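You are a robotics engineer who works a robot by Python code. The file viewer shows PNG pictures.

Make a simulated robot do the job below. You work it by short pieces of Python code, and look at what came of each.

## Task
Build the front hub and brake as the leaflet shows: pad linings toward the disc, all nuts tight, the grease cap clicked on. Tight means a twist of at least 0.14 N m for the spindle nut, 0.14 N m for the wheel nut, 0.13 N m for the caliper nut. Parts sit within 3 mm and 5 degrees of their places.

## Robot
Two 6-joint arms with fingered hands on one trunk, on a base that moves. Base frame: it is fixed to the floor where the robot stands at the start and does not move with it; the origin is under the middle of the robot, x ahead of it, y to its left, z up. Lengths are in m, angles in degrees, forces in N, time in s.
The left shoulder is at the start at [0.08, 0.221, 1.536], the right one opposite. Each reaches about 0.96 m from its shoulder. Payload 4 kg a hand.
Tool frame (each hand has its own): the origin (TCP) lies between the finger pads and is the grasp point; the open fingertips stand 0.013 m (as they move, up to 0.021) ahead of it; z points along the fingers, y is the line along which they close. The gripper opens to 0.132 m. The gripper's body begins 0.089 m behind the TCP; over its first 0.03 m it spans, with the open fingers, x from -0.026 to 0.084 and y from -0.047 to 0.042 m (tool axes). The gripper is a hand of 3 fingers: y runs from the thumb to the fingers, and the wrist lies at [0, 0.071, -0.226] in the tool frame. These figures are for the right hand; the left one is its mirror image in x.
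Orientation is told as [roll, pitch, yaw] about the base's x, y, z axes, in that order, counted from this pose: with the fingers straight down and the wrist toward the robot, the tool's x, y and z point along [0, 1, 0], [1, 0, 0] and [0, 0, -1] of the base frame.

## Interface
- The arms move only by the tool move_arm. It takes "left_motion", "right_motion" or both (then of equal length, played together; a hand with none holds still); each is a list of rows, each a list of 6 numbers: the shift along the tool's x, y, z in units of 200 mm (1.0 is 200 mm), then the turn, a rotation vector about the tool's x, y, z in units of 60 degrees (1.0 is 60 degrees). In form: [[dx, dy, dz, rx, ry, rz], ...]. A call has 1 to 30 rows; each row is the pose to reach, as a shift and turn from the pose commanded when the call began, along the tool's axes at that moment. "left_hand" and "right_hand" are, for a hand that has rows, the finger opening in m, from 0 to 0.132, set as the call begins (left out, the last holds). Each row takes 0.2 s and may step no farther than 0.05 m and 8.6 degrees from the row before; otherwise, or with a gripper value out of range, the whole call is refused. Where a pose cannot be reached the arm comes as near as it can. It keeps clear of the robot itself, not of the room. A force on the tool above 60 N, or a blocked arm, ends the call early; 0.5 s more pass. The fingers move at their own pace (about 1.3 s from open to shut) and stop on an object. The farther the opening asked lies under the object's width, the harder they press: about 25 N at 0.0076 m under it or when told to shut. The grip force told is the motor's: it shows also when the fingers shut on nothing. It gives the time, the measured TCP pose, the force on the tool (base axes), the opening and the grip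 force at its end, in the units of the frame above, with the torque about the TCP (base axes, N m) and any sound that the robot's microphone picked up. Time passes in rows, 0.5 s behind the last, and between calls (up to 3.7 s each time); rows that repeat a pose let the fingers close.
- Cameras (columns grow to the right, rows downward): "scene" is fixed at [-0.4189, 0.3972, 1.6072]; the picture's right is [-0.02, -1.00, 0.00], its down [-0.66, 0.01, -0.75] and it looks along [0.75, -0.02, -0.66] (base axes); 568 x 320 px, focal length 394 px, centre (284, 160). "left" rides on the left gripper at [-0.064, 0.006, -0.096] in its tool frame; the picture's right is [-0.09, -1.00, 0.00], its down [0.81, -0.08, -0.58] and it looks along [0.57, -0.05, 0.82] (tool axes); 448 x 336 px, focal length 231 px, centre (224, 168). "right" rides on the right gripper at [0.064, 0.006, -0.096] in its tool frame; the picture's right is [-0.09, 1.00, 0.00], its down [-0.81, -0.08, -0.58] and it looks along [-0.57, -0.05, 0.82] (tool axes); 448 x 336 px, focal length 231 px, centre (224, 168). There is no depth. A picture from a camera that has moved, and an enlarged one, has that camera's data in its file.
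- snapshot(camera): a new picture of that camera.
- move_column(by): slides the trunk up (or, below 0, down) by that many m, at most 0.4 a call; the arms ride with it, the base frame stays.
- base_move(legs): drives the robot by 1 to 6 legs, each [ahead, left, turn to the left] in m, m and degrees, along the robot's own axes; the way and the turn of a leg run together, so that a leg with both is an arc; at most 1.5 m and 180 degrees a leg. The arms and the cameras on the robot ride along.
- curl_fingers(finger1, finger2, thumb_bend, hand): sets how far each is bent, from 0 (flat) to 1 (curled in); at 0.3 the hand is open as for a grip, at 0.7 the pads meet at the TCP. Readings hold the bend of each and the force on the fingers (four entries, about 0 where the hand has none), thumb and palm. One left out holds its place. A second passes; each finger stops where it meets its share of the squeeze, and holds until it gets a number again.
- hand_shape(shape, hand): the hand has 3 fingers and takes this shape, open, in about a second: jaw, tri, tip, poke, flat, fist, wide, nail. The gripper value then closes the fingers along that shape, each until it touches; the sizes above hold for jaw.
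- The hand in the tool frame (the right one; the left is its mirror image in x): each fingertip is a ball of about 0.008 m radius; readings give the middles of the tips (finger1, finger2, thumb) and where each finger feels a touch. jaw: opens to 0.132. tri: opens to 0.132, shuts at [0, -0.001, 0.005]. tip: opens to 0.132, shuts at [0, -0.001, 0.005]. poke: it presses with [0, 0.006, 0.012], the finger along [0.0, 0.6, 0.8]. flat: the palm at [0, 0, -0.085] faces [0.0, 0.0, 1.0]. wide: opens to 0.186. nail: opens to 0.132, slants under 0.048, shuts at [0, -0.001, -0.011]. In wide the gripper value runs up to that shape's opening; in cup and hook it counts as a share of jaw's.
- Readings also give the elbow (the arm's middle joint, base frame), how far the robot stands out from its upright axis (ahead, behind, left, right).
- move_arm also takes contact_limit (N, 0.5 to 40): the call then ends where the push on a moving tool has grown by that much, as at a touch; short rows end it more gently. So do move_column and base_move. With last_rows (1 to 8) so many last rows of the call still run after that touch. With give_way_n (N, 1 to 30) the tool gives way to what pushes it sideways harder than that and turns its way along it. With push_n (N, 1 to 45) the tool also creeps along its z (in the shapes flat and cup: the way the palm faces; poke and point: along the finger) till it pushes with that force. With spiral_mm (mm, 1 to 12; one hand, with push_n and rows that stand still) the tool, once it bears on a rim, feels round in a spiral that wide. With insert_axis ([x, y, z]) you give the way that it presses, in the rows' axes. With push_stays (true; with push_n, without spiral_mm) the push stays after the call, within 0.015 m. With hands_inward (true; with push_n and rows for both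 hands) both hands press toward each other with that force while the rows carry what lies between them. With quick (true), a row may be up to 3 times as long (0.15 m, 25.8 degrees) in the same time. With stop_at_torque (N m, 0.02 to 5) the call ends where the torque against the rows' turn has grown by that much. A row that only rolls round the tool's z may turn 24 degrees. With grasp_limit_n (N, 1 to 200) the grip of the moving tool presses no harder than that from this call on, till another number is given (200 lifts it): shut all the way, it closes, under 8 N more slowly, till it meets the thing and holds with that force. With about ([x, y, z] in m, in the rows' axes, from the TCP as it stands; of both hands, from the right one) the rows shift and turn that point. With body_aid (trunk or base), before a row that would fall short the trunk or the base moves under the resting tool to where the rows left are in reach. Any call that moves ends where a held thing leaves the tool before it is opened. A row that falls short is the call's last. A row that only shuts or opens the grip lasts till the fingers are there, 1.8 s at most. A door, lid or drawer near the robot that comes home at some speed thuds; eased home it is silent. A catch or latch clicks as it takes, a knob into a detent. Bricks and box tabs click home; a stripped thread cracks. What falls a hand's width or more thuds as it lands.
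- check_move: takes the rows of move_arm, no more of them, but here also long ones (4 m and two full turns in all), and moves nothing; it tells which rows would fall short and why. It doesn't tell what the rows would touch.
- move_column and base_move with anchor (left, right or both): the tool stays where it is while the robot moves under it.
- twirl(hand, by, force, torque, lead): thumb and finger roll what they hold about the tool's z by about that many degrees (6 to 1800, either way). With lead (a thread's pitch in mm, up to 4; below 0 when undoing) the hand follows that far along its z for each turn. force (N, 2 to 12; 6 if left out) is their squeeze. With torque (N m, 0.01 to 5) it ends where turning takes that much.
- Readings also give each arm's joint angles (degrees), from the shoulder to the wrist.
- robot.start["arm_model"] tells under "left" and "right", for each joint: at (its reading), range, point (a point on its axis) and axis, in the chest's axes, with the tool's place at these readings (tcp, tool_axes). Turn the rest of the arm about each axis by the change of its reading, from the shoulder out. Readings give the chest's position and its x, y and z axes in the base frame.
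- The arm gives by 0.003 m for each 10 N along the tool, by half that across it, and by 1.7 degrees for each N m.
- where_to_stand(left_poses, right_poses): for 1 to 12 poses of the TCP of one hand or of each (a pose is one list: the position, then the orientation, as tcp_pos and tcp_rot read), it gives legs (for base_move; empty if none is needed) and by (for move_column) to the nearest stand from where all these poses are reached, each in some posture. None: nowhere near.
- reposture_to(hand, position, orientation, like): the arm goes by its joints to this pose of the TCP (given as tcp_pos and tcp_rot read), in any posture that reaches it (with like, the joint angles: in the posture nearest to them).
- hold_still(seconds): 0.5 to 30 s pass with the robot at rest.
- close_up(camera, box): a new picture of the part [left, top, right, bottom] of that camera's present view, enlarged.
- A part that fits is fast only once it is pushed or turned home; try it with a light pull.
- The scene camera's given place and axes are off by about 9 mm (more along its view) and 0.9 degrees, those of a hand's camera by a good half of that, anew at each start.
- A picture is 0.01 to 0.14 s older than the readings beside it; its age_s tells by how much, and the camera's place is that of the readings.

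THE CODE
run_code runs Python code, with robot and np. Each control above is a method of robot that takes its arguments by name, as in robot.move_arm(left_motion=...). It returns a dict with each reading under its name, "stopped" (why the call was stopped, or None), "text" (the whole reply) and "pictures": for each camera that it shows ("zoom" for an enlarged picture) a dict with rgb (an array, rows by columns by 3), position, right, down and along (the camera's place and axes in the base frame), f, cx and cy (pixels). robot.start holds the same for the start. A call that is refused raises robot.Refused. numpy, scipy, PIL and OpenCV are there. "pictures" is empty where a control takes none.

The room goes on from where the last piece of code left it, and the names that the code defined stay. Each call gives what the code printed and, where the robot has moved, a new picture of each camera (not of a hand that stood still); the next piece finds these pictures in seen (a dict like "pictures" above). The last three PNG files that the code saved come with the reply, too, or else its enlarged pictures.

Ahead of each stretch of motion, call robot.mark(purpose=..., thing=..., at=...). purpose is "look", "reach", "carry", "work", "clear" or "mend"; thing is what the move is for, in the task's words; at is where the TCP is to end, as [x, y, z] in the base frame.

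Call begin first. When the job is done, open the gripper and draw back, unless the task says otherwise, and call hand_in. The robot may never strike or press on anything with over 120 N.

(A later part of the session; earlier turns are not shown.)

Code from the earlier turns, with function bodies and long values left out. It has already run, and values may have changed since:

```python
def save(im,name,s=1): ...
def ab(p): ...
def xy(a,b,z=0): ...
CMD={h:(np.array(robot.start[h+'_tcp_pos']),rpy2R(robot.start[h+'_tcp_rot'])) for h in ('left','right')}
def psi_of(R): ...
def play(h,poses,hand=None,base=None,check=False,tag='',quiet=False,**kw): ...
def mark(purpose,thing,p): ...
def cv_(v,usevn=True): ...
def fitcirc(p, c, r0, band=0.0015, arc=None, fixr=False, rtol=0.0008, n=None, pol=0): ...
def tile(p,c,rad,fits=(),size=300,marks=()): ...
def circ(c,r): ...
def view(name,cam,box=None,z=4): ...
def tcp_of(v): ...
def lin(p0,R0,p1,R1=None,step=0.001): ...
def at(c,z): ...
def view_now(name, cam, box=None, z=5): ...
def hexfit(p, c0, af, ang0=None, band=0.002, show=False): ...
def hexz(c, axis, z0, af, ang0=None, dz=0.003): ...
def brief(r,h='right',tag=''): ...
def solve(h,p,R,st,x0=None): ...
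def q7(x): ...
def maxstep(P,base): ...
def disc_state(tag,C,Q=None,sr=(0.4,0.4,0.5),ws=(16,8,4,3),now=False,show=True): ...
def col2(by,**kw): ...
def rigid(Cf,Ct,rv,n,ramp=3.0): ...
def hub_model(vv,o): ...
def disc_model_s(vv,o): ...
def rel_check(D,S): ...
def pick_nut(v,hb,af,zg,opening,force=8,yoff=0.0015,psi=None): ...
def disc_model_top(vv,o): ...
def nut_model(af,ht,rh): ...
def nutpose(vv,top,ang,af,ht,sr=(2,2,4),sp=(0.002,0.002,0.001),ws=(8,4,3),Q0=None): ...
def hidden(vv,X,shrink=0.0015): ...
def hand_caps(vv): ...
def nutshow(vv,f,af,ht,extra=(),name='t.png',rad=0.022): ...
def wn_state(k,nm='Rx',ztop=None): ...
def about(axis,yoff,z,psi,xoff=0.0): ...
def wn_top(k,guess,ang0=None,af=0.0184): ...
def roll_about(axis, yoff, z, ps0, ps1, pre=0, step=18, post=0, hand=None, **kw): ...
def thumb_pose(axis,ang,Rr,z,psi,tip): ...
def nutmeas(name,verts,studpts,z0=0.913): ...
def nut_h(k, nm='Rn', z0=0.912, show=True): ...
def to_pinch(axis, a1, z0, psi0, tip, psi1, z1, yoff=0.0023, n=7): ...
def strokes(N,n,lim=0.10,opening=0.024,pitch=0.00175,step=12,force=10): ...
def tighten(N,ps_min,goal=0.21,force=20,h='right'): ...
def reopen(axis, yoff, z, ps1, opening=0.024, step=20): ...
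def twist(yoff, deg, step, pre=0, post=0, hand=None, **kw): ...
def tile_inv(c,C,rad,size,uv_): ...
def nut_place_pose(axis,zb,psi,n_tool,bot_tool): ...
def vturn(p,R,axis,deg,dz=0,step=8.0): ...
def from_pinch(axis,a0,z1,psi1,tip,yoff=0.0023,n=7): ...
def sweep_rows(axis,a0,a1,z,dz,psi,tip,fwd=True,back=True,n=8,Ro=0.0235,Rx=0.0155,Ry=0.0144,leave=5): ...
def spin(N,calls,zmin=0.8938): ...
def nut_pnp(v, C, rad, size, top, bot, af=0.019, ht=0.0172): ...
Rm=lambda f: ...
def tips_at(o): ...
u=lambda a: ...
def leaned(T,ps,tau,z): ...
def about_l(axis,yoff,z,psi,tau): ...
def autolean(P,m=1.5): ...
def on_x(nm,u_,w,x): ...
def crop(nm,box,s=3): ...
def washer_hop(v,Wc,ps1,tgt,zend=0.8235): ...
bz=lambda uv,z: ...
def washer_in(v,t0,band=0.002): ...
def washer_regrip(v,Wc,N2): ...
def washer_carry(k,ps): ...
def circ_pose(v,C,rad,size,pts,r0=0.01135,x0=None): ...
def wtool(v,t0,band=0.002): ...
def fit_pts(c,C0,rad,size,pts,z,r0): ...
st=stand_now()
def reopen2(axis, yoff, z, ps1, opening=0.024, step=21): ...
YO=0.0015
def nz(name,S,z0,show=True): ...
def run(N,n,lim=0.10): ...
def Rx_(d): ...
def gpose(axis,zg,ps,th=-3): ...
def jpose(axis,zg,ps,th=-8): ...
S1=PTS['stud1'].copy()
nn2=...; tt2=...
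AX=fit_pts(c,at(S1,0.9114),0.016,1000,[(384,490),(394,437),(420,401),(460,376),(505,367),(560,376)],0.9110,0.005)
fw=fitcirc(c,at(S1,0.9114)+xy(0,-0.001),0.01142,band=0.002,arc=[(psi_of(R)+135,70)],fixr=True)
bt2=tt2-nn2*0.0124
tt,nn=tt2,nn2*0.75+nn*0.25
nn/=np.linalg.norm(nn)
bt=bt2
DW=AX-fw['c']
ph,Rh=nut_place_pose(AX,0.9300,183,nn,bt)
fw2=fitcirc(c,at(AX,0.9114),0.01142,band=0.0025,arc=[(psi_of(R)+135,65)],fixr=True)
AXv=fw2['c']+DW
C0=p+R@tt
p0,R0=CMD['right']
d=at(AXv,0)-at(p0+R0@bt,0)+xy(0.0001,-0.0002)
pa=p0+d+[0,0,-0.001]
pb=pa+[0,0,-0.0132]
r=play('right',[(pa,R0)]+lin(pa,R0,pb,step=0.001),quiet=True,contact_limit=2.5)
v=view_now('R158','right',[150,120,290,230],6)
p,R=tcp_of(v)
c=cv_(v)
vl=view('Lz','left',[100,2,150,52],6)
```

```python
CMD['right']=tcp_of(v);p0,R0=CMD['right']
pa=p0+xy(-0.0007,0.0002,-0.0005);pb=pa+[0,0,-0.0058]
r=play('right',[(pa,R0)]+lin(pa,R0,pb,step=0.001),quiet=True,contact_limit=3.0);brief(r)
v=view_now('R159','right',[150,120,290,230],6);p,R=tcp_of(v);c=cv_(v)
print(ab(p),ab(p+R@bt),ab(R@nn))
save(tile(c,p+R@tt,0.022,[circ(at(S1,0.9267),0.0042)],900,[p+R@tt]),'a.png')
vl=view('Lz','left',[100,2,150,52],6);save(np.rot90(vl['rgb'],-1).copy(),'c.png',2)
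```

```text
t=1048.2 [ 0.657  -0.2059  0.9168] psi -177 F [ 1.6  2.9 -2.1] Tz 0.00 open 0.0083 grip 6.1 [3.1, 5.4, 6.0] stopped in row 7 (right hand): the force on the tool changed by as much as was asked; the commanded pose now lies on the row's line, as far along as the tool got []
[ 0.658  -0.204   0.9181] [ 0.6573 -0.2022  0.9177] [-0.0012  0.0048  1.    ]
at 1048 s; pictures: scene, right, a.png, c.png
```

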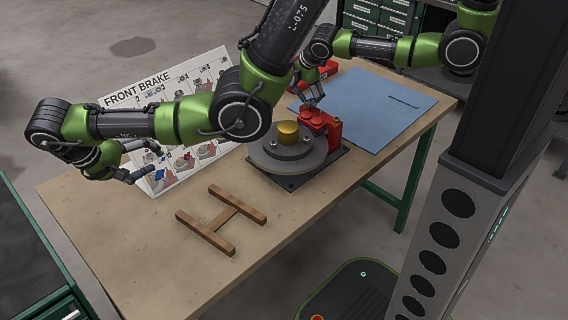

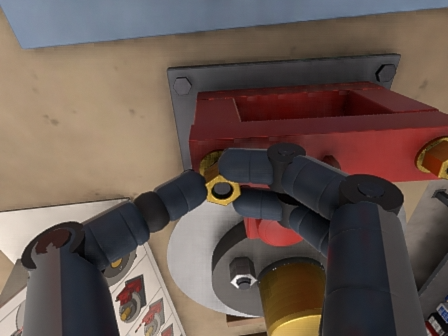

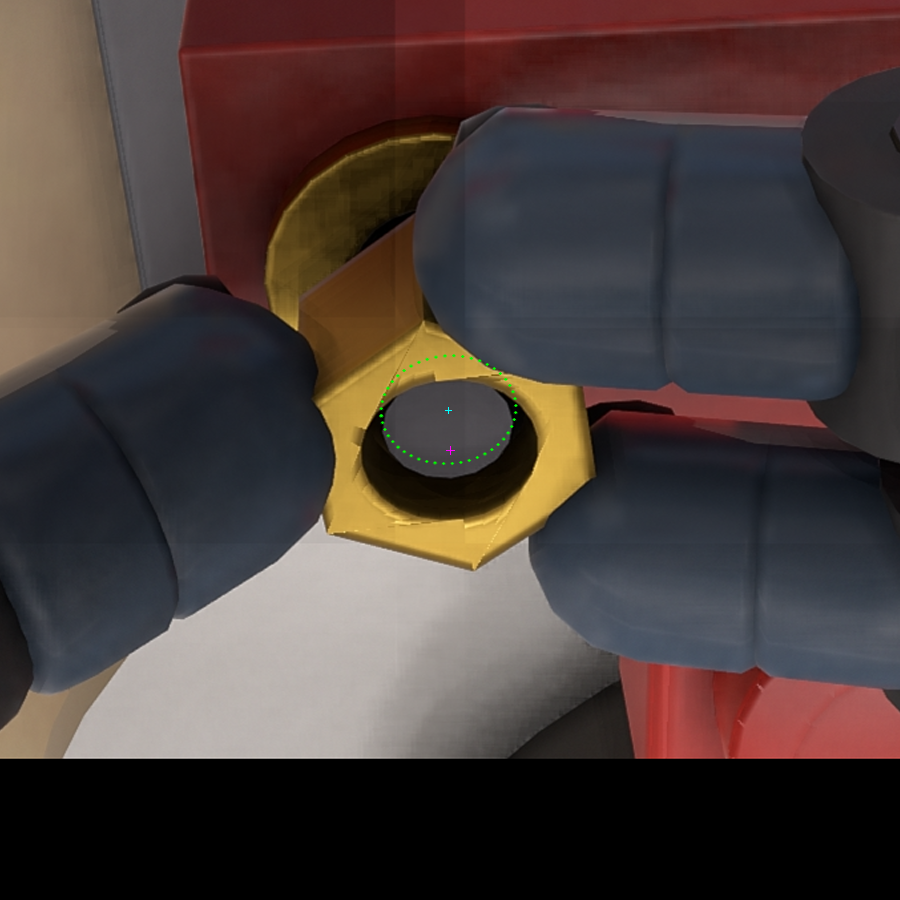

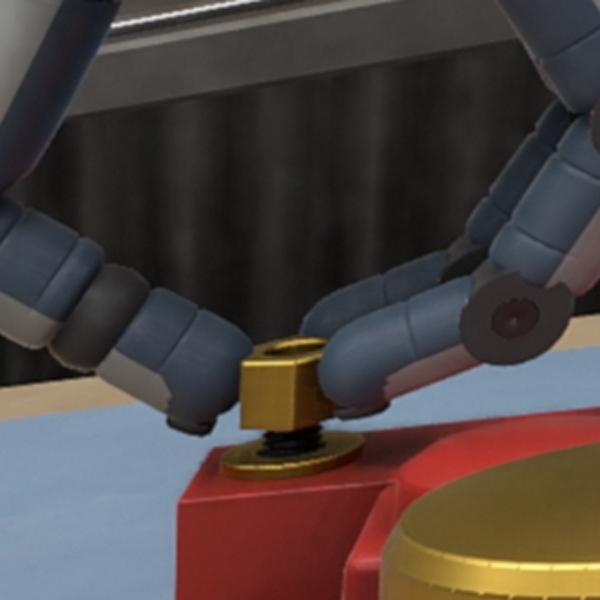

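```python
mark('work','caliper nut',at(S1,0.9098))
CMD['right']=tcp_of(v);p0,R0=CMD['right']
sh=xy(0.0002,0.0004,-0.0004)
axis=at(p0+R0@((tt+bt)/2),0)+sh;print(ab(axis))
P=vturn(p0+sh,R0,axis,118,dz=-0.0008,step=8.0)
print(solve('right',*P[-1],st)[:2])
rc=play('right',P,check=True)
if 'every row is in reach' in rc['text']:
    r=play('right',P,quiet=True,stop_at_torque=0.12);brief(r)
    v=view('R160','right',[150,120,290,230],6);p,R=tcp_of(v);c=cv_(v)
    print(ab(p),ab(p+R@bt),ab(R@nn),r['right_touch'])
    save(tile(c,p+R@tt,0.022,[circ(at(S1,0.9267),0.0042)],900,[p+R@tt]),'a.png')
    vl=view('Lz','left',[100,2,150,52],6);save(np.rot90(vl['rgb'],-1).copy(),'c.png',2)
```

```text
[ 0.6576 -0.2017 -0.0004]
(array([ -22.1489,   10.8035,   72.4661,  -24.1998, -111.5339,  -46.6198]), np.float64(3.4661017701182004))
15 rows: every row is in reach
right fingertips at the last pose, as now bent (base frame): [[0.601, 0.307, 0.928], [0.622, 0.32, 0.927], [0.619, 0.29, 0.927]]
 t=1051.7 [ 0.6565 -0.2035  0.9155] psi 65 F [-0.7 -0.4  3. ] Tz 0.01 open 0.0075 grip 7.7 [5.8, 5.7, 6.8]  []
[ 0.6555 -0.2036  0.9165] [ 0.6574 -0.2038  0.9161] [ 0.0045 -0.0028  1.    ] [[0.0061, 0.0024, -0.008], [-0.0069, 0.0087, -0.0062], [0.0006, -0.0082, -0.0102]]
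at 1052 s; pictures: scene, right, a.png, c.png
```

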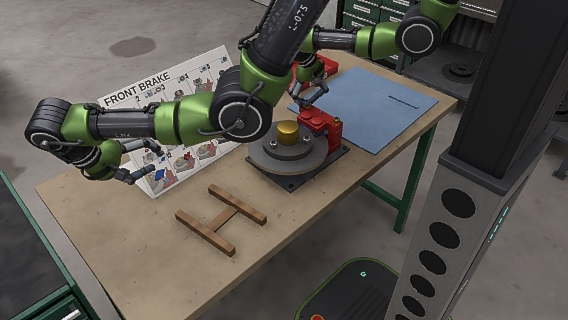

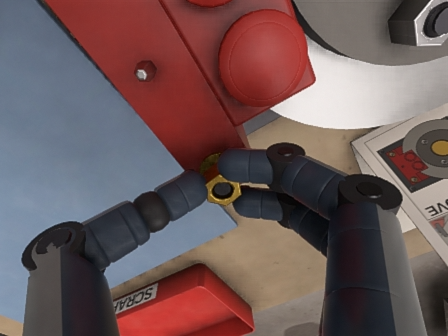

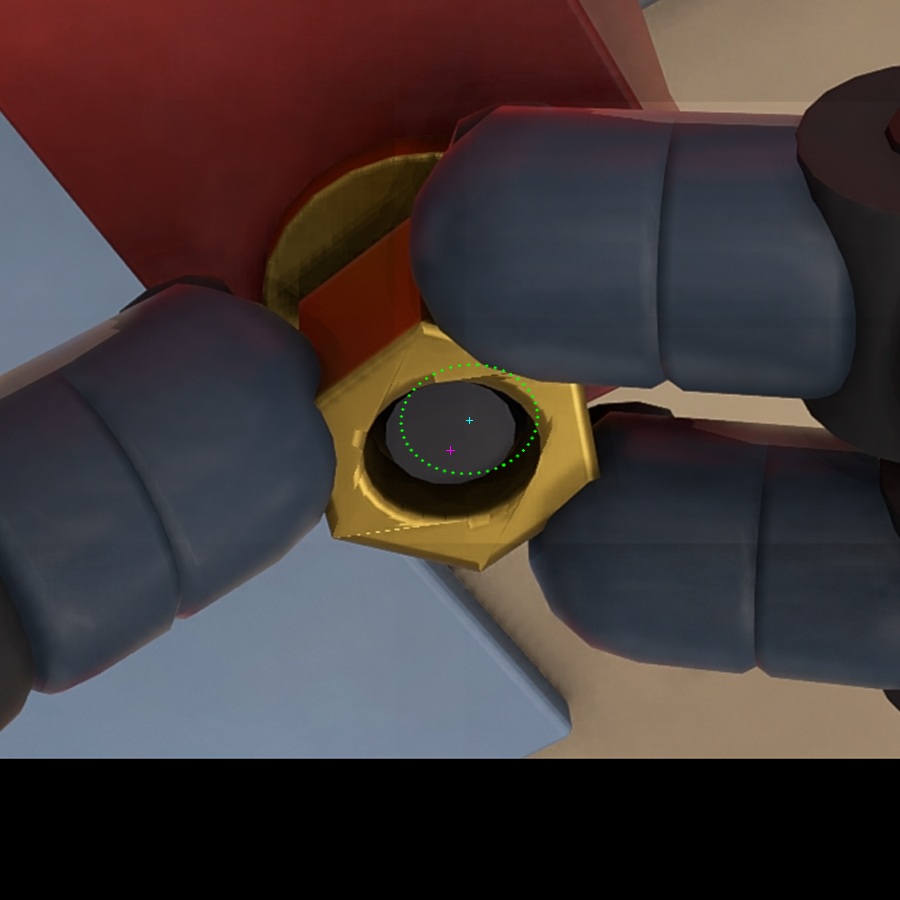

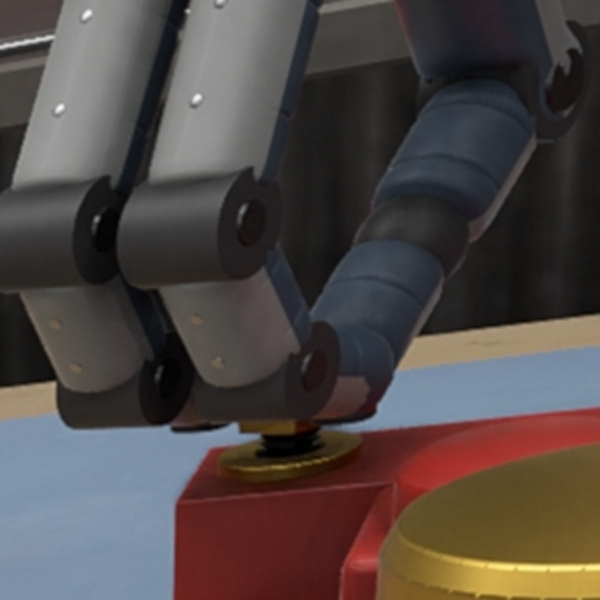

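```python
CMD['right']=tcp_of(v)
AXs=xy(0.6575,-0.2028)
r=reopen2(AXs,YO,0.9145,185);brief(r);print(r['right_joint angles'])
v,z_,an_=nz('R161',S1,0.929)
vl=view('Lz','left',[100,2,150,52],6);save(np.rot90(vl['rgb'],-1).copy(),'c.png',2)
```

```text
t=1054.8 [ 0.6588 -0.2014  0.9146] psi -175 F [-0.3 -0.5 -0.5] Tz 0.01 open 0.0242 grip 0.0 [0.0, 0.1, 0.0]  []
[-20.1, -7.7, 0.0, 92.9, -13.5, -46.8, -158.9]
[ 0.6579 -0.2022  0.9151] nut top 0.9281 ang 9.4 af 16.9 e 0.6 in tool [  0.3   0.6 -13. ]
at 1055 s; pictures: scene, right, a.png, c.png
```

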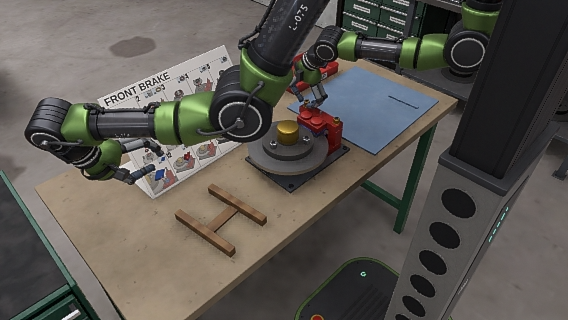

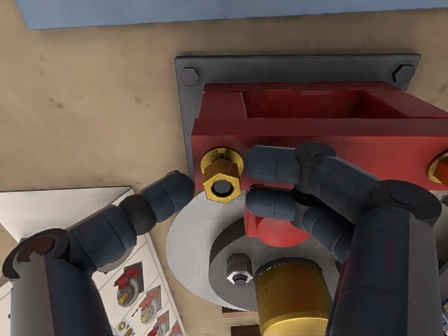

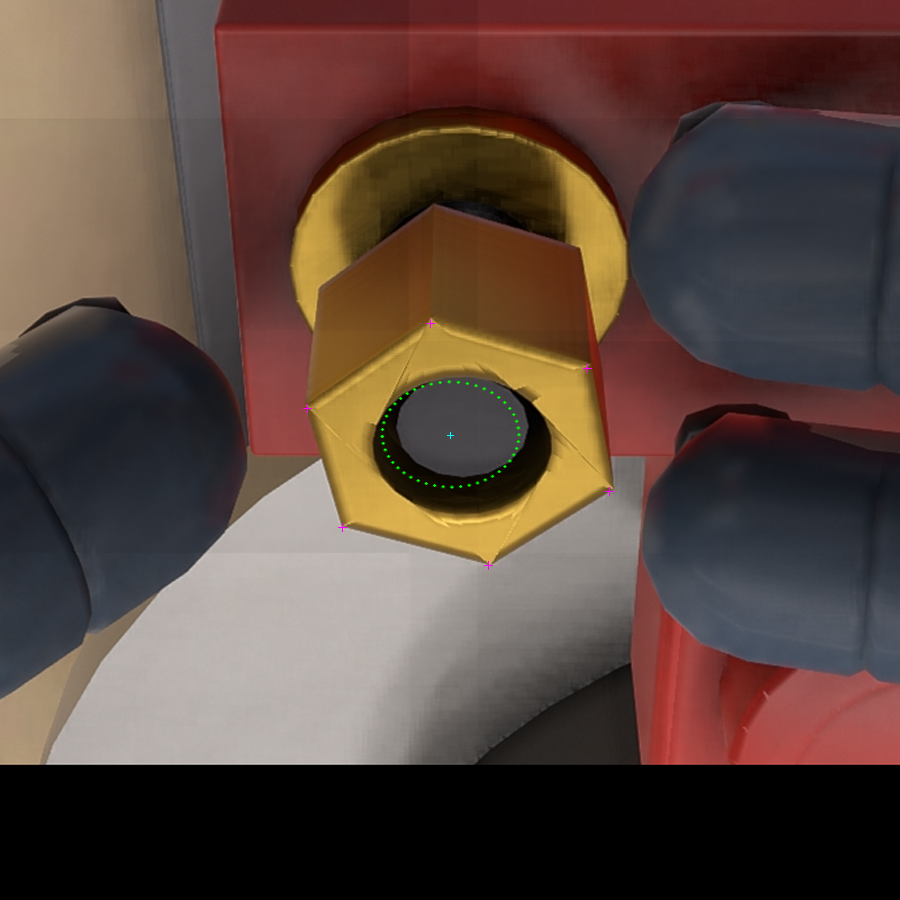

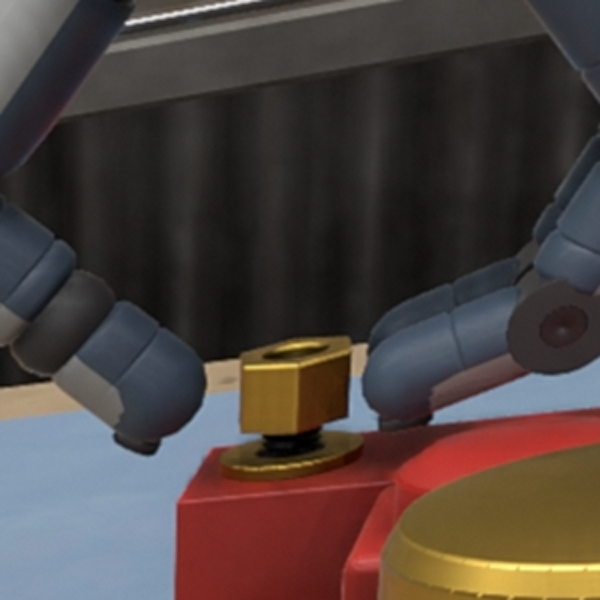

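```python
N1=dict(axis=AXs.copy(),yoff=YO,z=0.9135,zmin=0.9118,hi=185,lo=65,n=2)
r=twist(YO,120,17.2,pre=1,hand=0.0,grasp_limit_n=8,stop_at_torque=0.10);brief(r)
if not r['stopped']:
    F=np.array(r['right_force'],float);F[2]=0;N1['axis']=N1['axis']+np.clip(F*0.0001,-0.0005,0.0005)
    r=run(N1,4)
v,z_,an_=nz('R162',S1,0.9265)
vl=view('Lz','left',[100,2,150,52],6);save(np.rot90(vl['rgb'],-1).copy(),'c.png',2)
```

```text
t=1057.4 [ 0.6579 -0.2051  0.9148] psi 65 F [ 4.9 -2.5  0.2] Tz 0.00 open 0.008 grip 7.8 [5.4, 5.5, 8.4]  []
3 t=1064.0 [ 0.6565 -0.2053  0.912 ] psi 65 F [ 2.  -4.8  0.1] Tz 0.01 open 0.0088 grip 8.0 [3.3, 2.5, 7.9]  []
4 t=1069.6 [ 0.6577 -0.2045  0.9114] psi 65 F [-0.8 -1.6  0.7] Tz 0.03 open 0.0096 grip 8.8 [4.8, 2.9, 7.3]  []
5 t=1075.1 [ 0.657  -0.2043  0.9105] psi 65 F [-1.5 -1.9 -0.3] Tz 0.03 open 0.0092 grip 8.2 [4.9, 2.3, 7.1]  []
6 t=1081.2 [ 0.6564 -0.2037  0.911 ] psi 65 F [0.  1.1 0. ] Tz 0.00 open 0.011 grip 7.8 [4.6, 4.2, 5.5]  []
[ 0.6562 -0.2042  0.9108] nut top 0.9250 ang 24.7 af 17.3 e 0.1 in tool [ -0.4   2.1 -14.1]
at 1081 s; pictures: scene, right, a.png, c.png
```

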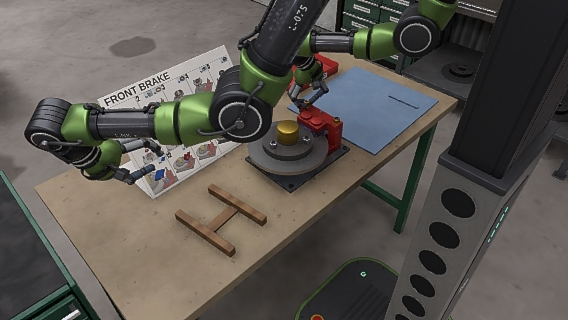

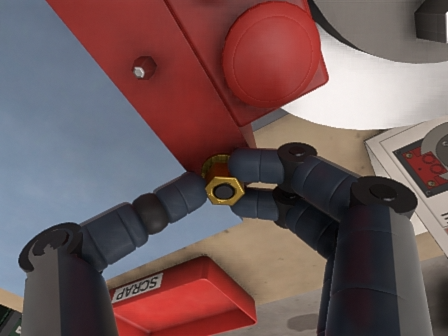

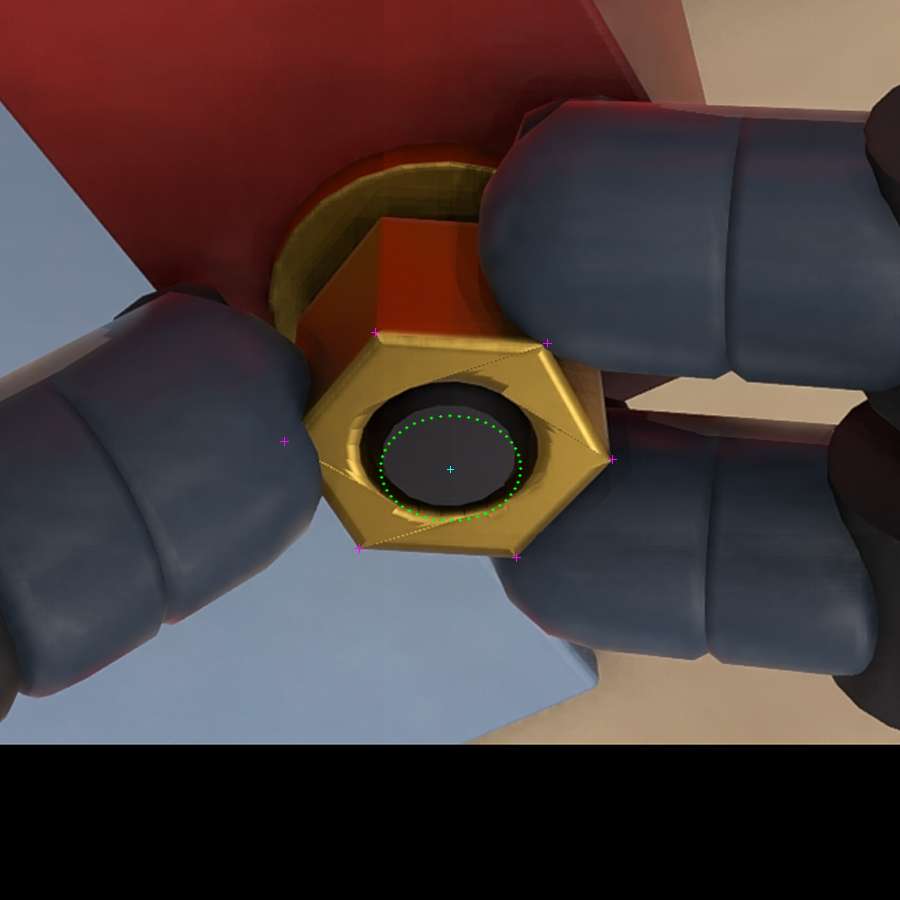

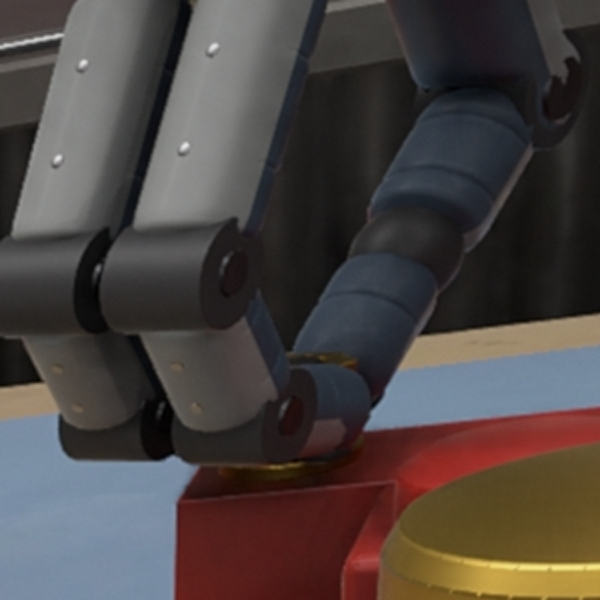

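```python
N1.update(hi=190,lo=66,z=0.9118,zmin=0.9116)
r=run(N1,5)
v,z_,an_=nz('R163',S1,0.9235)
vl=view('Lz','left',[100,2,150,52],6);save(np.rot90(vl['rgb'],-1).copy(),'c.png',2)
```

```text
7 t=1087.0 [ 0.6557 -0.2057  0.9104] psi 66 F [-1.3 -2.4 -0.7] Tz 0.01 open 0.009 grip 8.2 [4.3, 4.4, 7.4]  []
8 t=1093.3 [ 0.6561 -0.2047  0.9088] psi 66 F [-3.6 -1.7 -0.6] Tz 0.01 open 0.0097 grip 8.2 [4.5, 3.8, 5.8]  []
9 t=1099.4 [ 0.6561 -0.2037  0.9101] psi 66 F [ 0.1 -2.3 -0.2] Tz -0.02 open 0.0094 grip 7.8 [5.4, 5.5, 7.6]  []
10 t=1105.2 [ 0.6557 -0.2048  0.9105] psi 66 F [-1.4  0.6  0.2] Tz 0.00 open 0.0099 grip 7.7 [7.0, 5.4, 6.6]  []
11 t=1110.9 [ 0.6568 -0.2046  0.9103] psi 66 F [ 3.1 -2.3 -0.2] Tz -0.01 open 0.0088 grip 8.0 [4.9, 4.5, 8.0]  []
[ 0.6572 -0.2044  0.9109] nut top 0.9239 ang 16.9 af 16.8 e 0.2 in tool [  0.7   1.9 -13.1]
at 1111 s; pictures: scene, a.png, c.png
```

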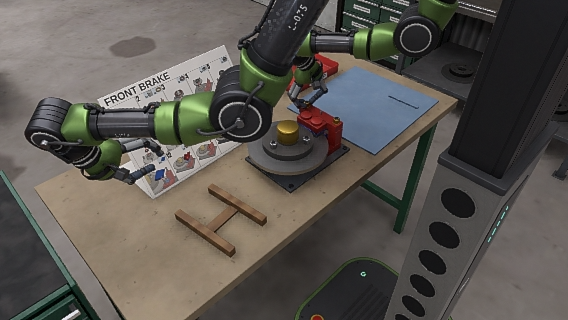

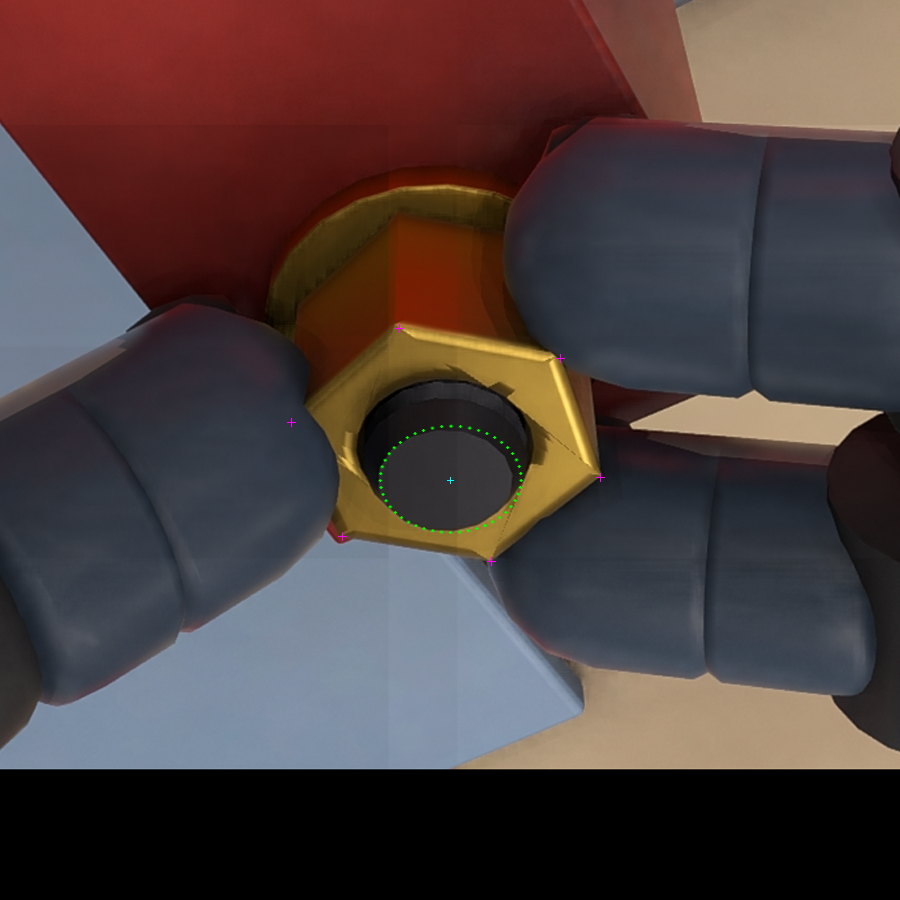

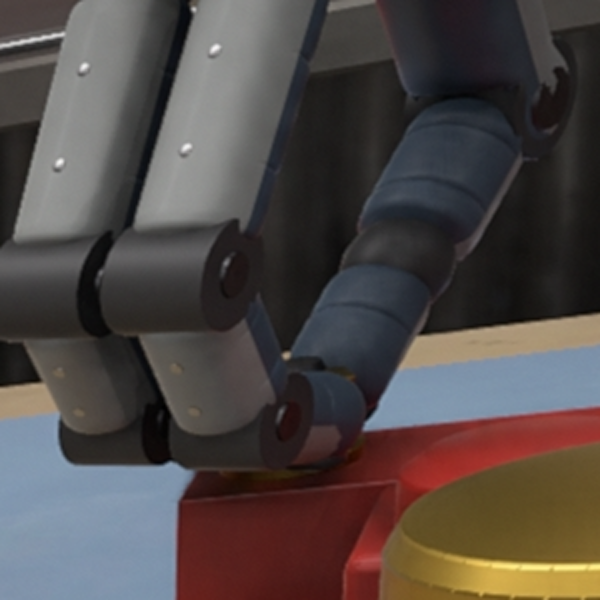

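```python
N1['axis']=N1['axis']+xy(0.0001,-0.0002)
r=reopen(N1['axis'],YO,0.9114,190,opening=0.023,step=21);brief(r)
r=twist(YO,124,12.4,pre=1,hand=0.0,grasp_limit_n=12,stop_at_torque=0.09);brief(r);print(r['right_touch'])
v=view_now('R164','right',[150,120,290,230],6);p,R=tcp_of(v);c=cv_(v)
save(tile(c,at(S1,0.9232),0.022,[circ(at(S1,0.9267),0.0042)],900),'b.png')
if not r['stopped'] and r['right_ft_torque'][2]<0.07:
    r=reopen(N1['axis'],YO,0.9114,190,opening=0.023,step=21);brief(r)
    v,z_,an_=nz('R165',S1,0.9232)
vl=view('Lz','left',[110,14,140,44],6);save(np.rot90(vl['rgb'],-1).copy(),'c.png',3)
```

```text
t=1113.8 [ 0.6593 -0.2037  0.9106] psi -170 F [-0.4 -0.  -0.4] Tz 0.02 open 0.0227 grip 0.1 [0.1, 0.0, 0.0]  []
 t=1117.1 [ 0.6557 -0.2039  0.9092] psi 66 F [-6.5  4.5  0.1] Tz 0.01 open 0.0088 grip 12.4 [13.3, 8.2, 10.6]  []
[[0.0076, 0.0035, -0.0076], [-0.0073, 0.0089, -0.0042], [0.0008, -0.0077, -0.0134]]
 t=1121.2 [ 0.6609 -0.203   0.9108] psi -170 F [-0.9  0.6  0.1] Tz -0.01 open 0.0233 grip 0.1 [0.0, 0.0, 0.1]  []
[ 0.661  -0.2027  0.9114] nut top 0.9232 ang 22.1 af 17.1 e 0.8 in tool [ -0.8   3.5 -11.8]
at 1121 s; pictures: scene, right, b.png, a.png, c.png
```

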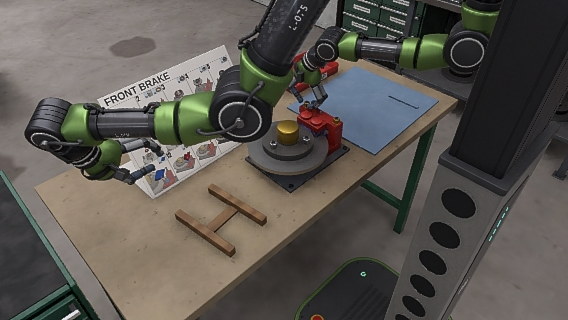

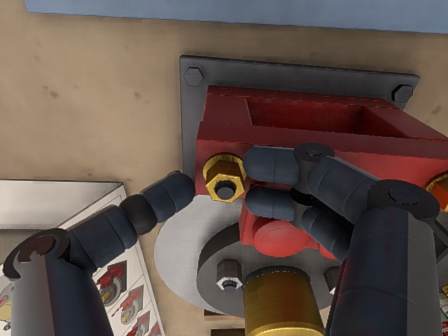

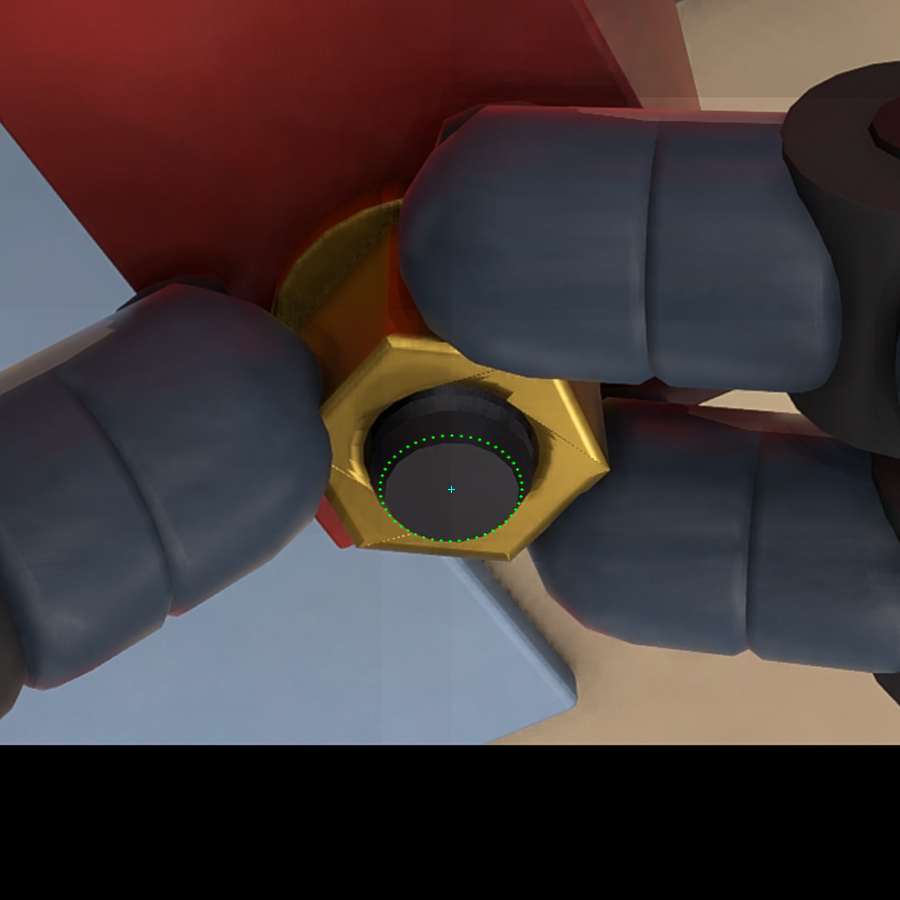

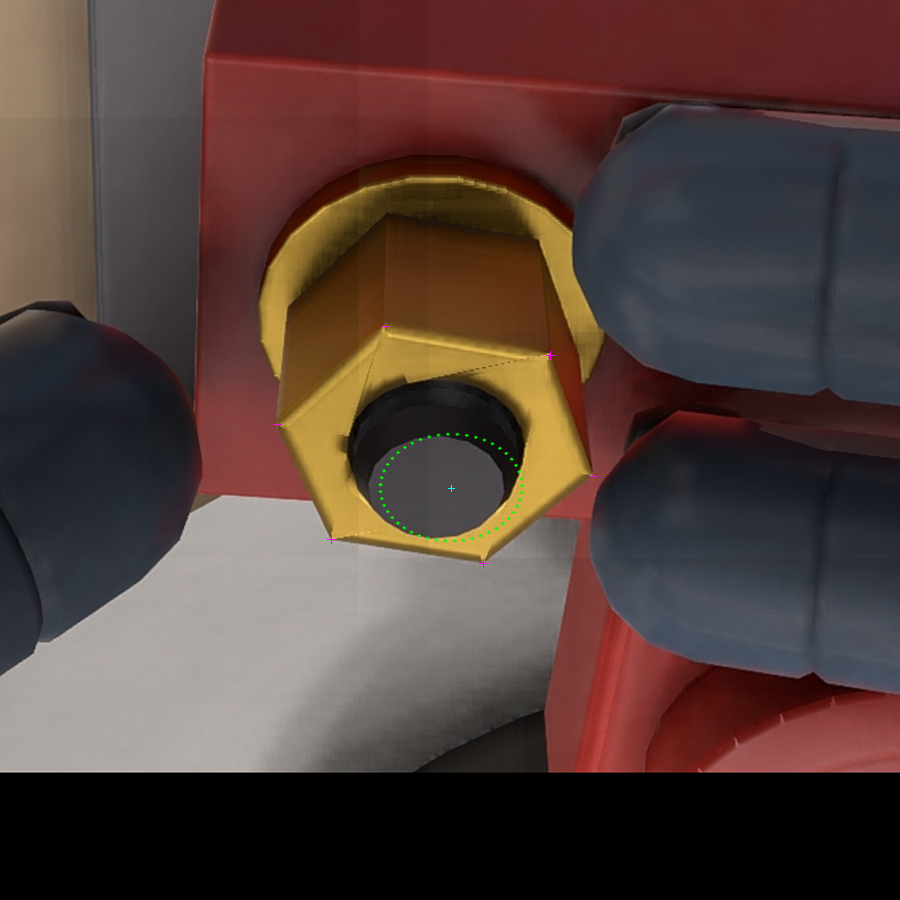

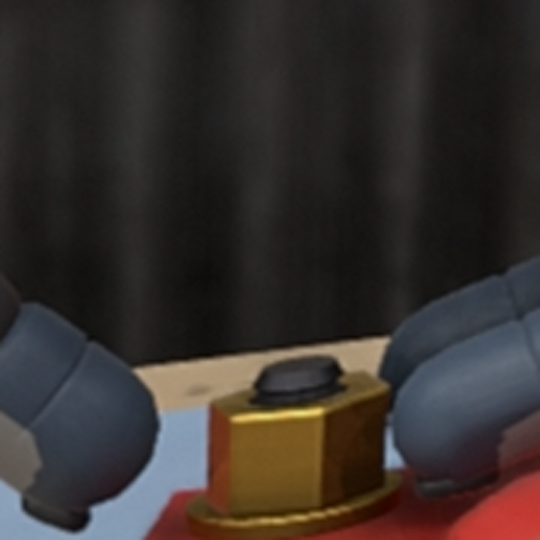

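```python
c=cv_(v);h_=hexfit(c,at(S1,0.9232),0.0168,22,band=0.002);axis=at(h_['c'],0);print(ab(h_['c']),h_['ang'])
CMD['right']=tcp_of(v)
pg,Rg=gpose(axis,0.9214,192,-2)
r=play('right',[(pg,Rg)],quiet=True);brief(r)
P=[(pg,Rg)]*2+vturn(pg,Rg,axis,120,dz=-0.0004,step=6.0)
r=play('right',P,hand=0.0,grasp_limit_n=15,stop_at_torque=0.085,quiet=True);brief(r);print(r['right_touch'])
v=view_now('R166','right',[150,120,290,230],6);p,R=tcp_of(v);c=cv_(v)
save(tile(c,at(S1,0.923),0.022,[circ(at(S1,0.9267),0.0042)],900),'a.png')
vl=view('Lz','left',[105,14,145,54],6);save(np.rot90(vl['rgb'],-1).copy(),'c.png',3)
```

```text
[ 0.6582 -0.2024  0.9232] 22.1783753046132
 t=1122.0 [ 0.6562 -0.2021  0.9112] psi -168 F [-0.1 -0.3 -0.1] Tz 0.02 open 0.0233 grip 0.0 [0.0, 0.1, 0.1]  []
 t=1125.8 [ 0.6598 -0.2025  0.9098] psi 129 F [1.6 2.1 0.4] Tz -0.01 open 0.0092 grip 15.0 [7.5, 6.0, 10.8] stopped in row 14 (right hand): the torque grew by the amount asked; the commanded pose is now the measured one []
[[0.008, 0.0083, -0.0074], [-0.0076, 0.0037, -0.0058], [0.0022, -0.0086, -0.0125]]
at 1126 s; pictures: scene, right, a.png, c.png
```

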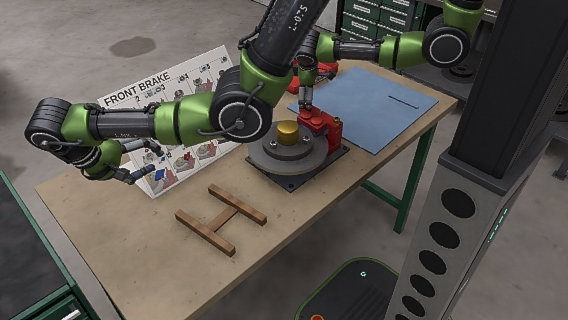

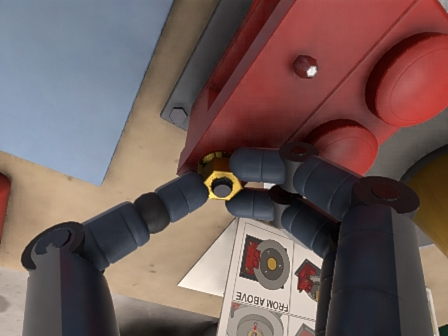

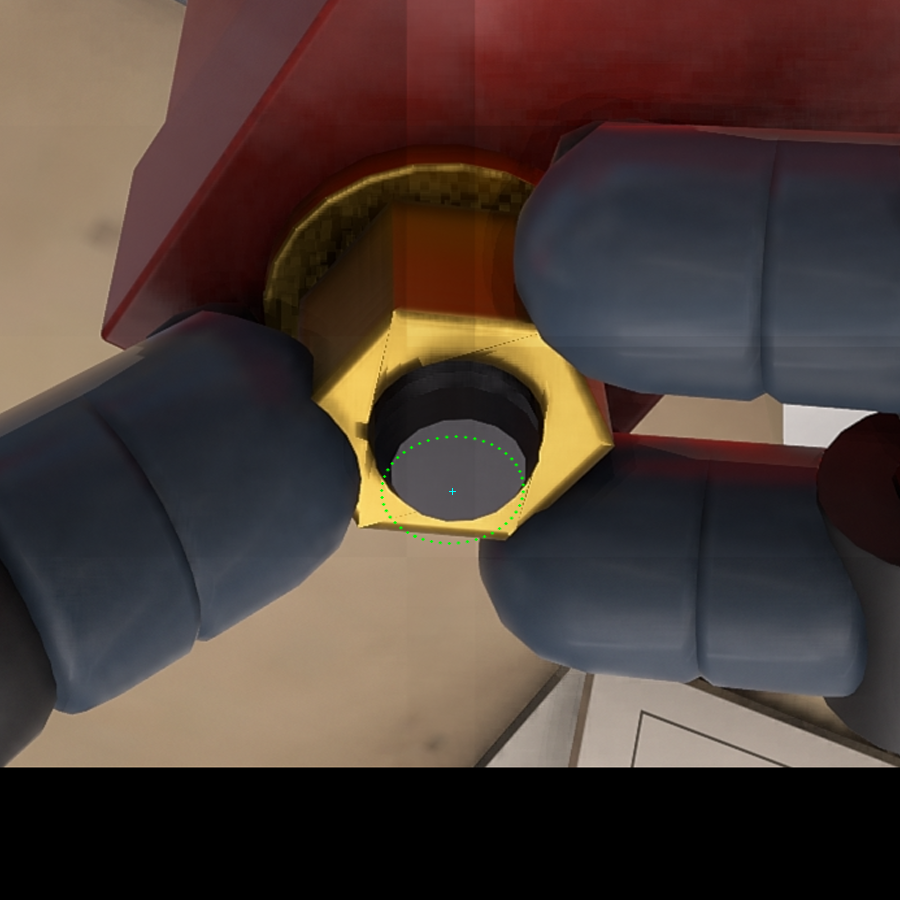

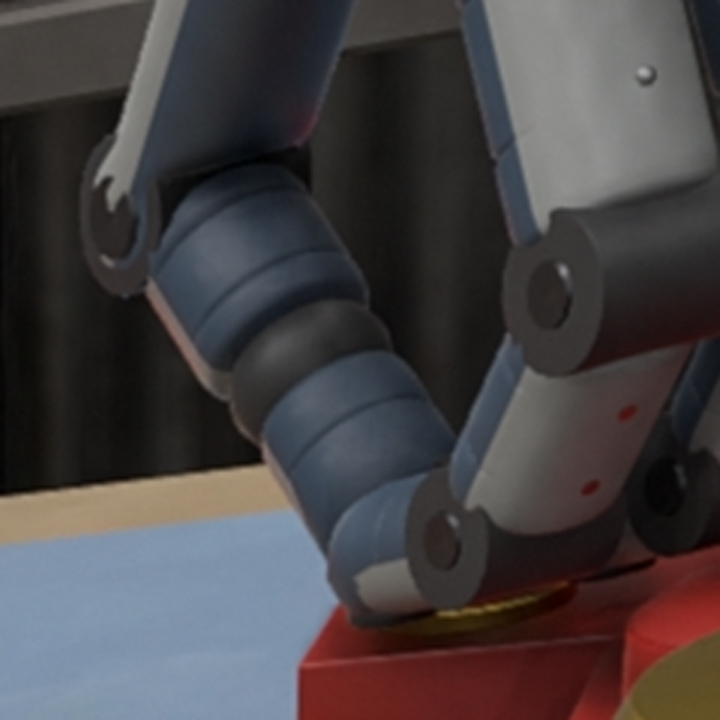

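```python
CMD['right']=tcp_of(v);p0,R0=CMD['right'];ps0=psi_of(R0)
axis=at(S1,0)+xy(0.0003,-0.0003)
pg,Rg=gpose(axis,0.9222,147,-4)
P=[(p0,R0)]+[gpose(axis,0.9222,ps0+(147-ps0)*k/3,-2-2*k/3) for k in range(1,4)];print(maxstep(P,CMD['right']))
r=play('right',P,hand=0.022,quiet=True);brief(r);print(r['right_fingertips'],r['right_touch'])
v=view('R167','right',[150,120,290,230],6);p,R=tcp_of(v);c=cv_(v)
h_=hexfit(c,at(S1,0.9228),0.0168,None,band=0.002);print(ab(p),ab(h_['c']),'nut in tool',(R.T@(h_['c']-p)*1000).round(1),h_['af'],h_['ang'])
save(tile(c,at(S1,0.923),0.025,[],900,h_['V']),'a.png')
vl=view('Lz','left',[105,14,145,54],6);save(np.rot90(vl['rgb'],-1).copy(),'c.png',3)
```

```text
[0.002  6.1648]
 t=1127.9 [ 0.6581 -0.2038  0.9117] psi 147 F [ 0.1  0.1 -0.2] Tz 0.02 open 0.0224 grip 0.0 [0.0, 0.1, 0.0]  []
Traceback (most recent call last):
  File "code367", line 5, in <module>
    r=play('right',P,hand=0.022,quiet=True);brief(r);print(r['right_fingertips'],r['right_touch'])
                                                                                 ~^^^^^^^^^^^^^^^
KeyError: 'right_touch'
at 1128 s; pictures: scene, right
```

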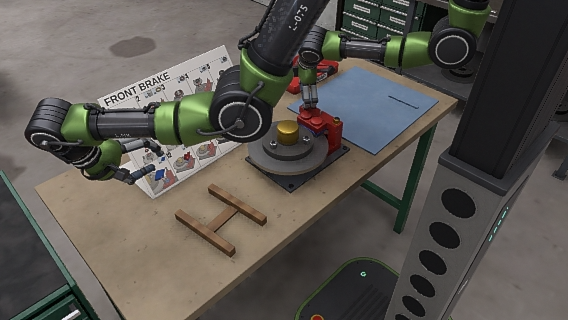

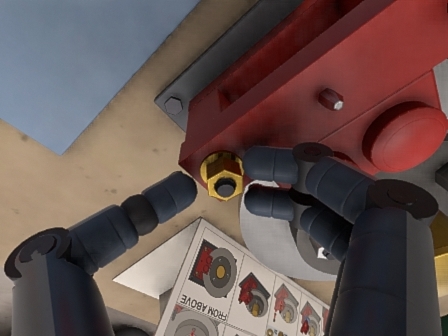

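```python
v=view('R167','right',[150,120,290,230],6);p,R=tcp_of(v);c=cv_(v)
h_=hexfit(c,at(S1,0.9228),0.0168,None,band=0.002);print(ab(p),ab(h_['c']),'nut in tool',(R.T@(h_['c']-p)*1000).round(1),h_['af'],h_['ang'])
print(hexz(c,S1,0.9228,0.0168)[:4])
save(tile(c,at(S1,0.923),0.025,[],900,h_['V']),'a.png')
vl=view('Lz','left',[105,14,145,54],6);save(np.rot90(vl['rgb'],-1).copy(),'c.png',3)
```

```text
[ 0.6585 -0.2033  0.9121] [ 0.657  -0.2023  0.9228] nut in tool [  0.    2.6 -10.5] 0.016257926112242096 23.962092563200166
(np.float64(0.9227432499757757), np.float64(23.962092563200166), np.float64(0.016268506290643397), np.float64(0.00043369747209704725))
at 1128 s; pictures: a.png, c.png
```

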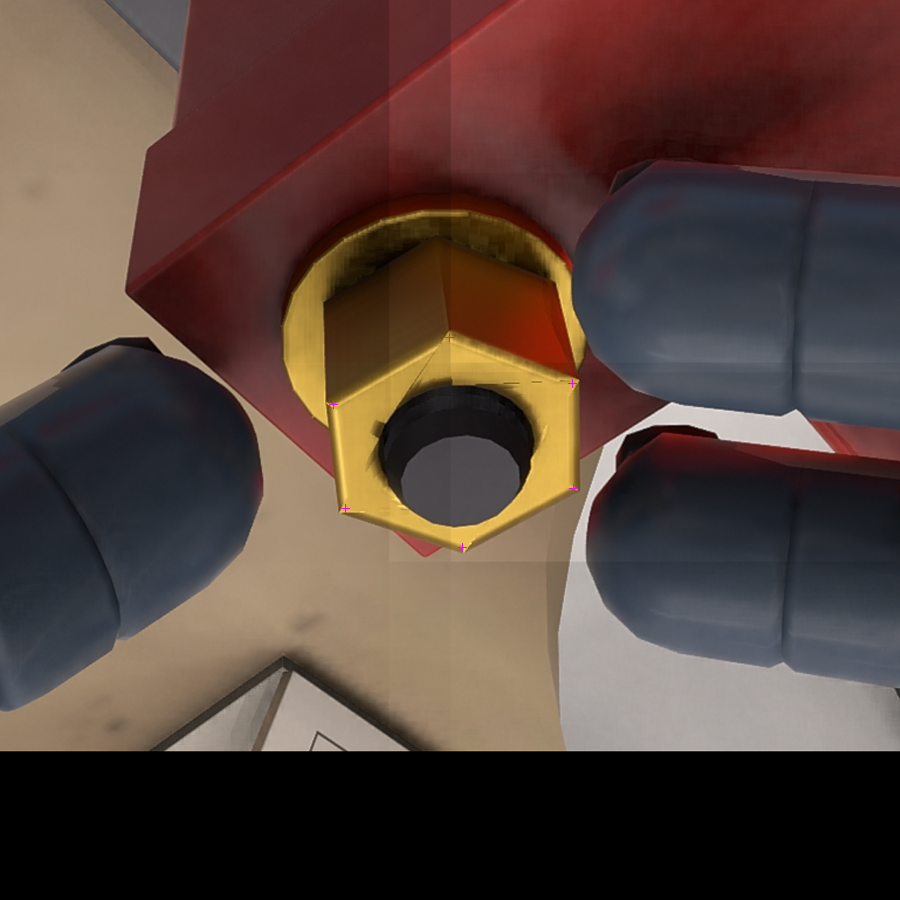

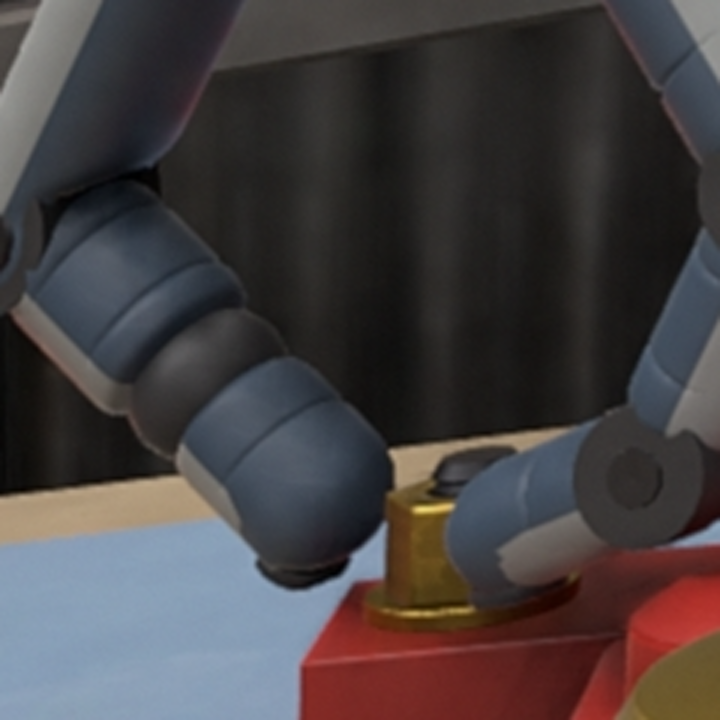

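```python
CMD['right']=tcp_of(v);p0,R0=CMD['right']
axis=at(h_['c'],0)
pg=p0+R0@np.array([-0.0003,0.0008,0])+[0,0,-0.0019]
r=play('right',[(pg,R0)],quiet=True);brief(r)
v=view('R168','right',[150,120,290,230],6);p,R=tcp_of(v);c=cv_(v)
h_=hexfit(c,at(S1,0.9228),0.0168,24,band=0.002);print(ab(p),ab(h_['c']),'nut in tool',(R.T@(h_['c']-p)*1000).round(1),h_['af'],h_['ang'])
save(tile(c,at(S1,0.923),0.025,[],900,h_['V']),'a.png')
vl=view('Lz','left',[105,14,145,54],6);save(np.rot90(vl['rgb'],-1).copy(),'c.png',3)
```

```text
t=1128.5 [ 0.6596 -0.2031  0.9098] psi 147 F [0.5 0.5 0.1] Tz 0.03 open 0.0224 grip 0.1 [0.0, 0.0, 0.1]  []
[ 0.6591 -0.2028  0.9102] [ 0.6581 -0.2028  0.9228] nut in tool [  0.5   1.7 -12.5] 0.01615817929833691 23.76795430950115
at 1128 s; pictures: scene, a.png, c.png
```

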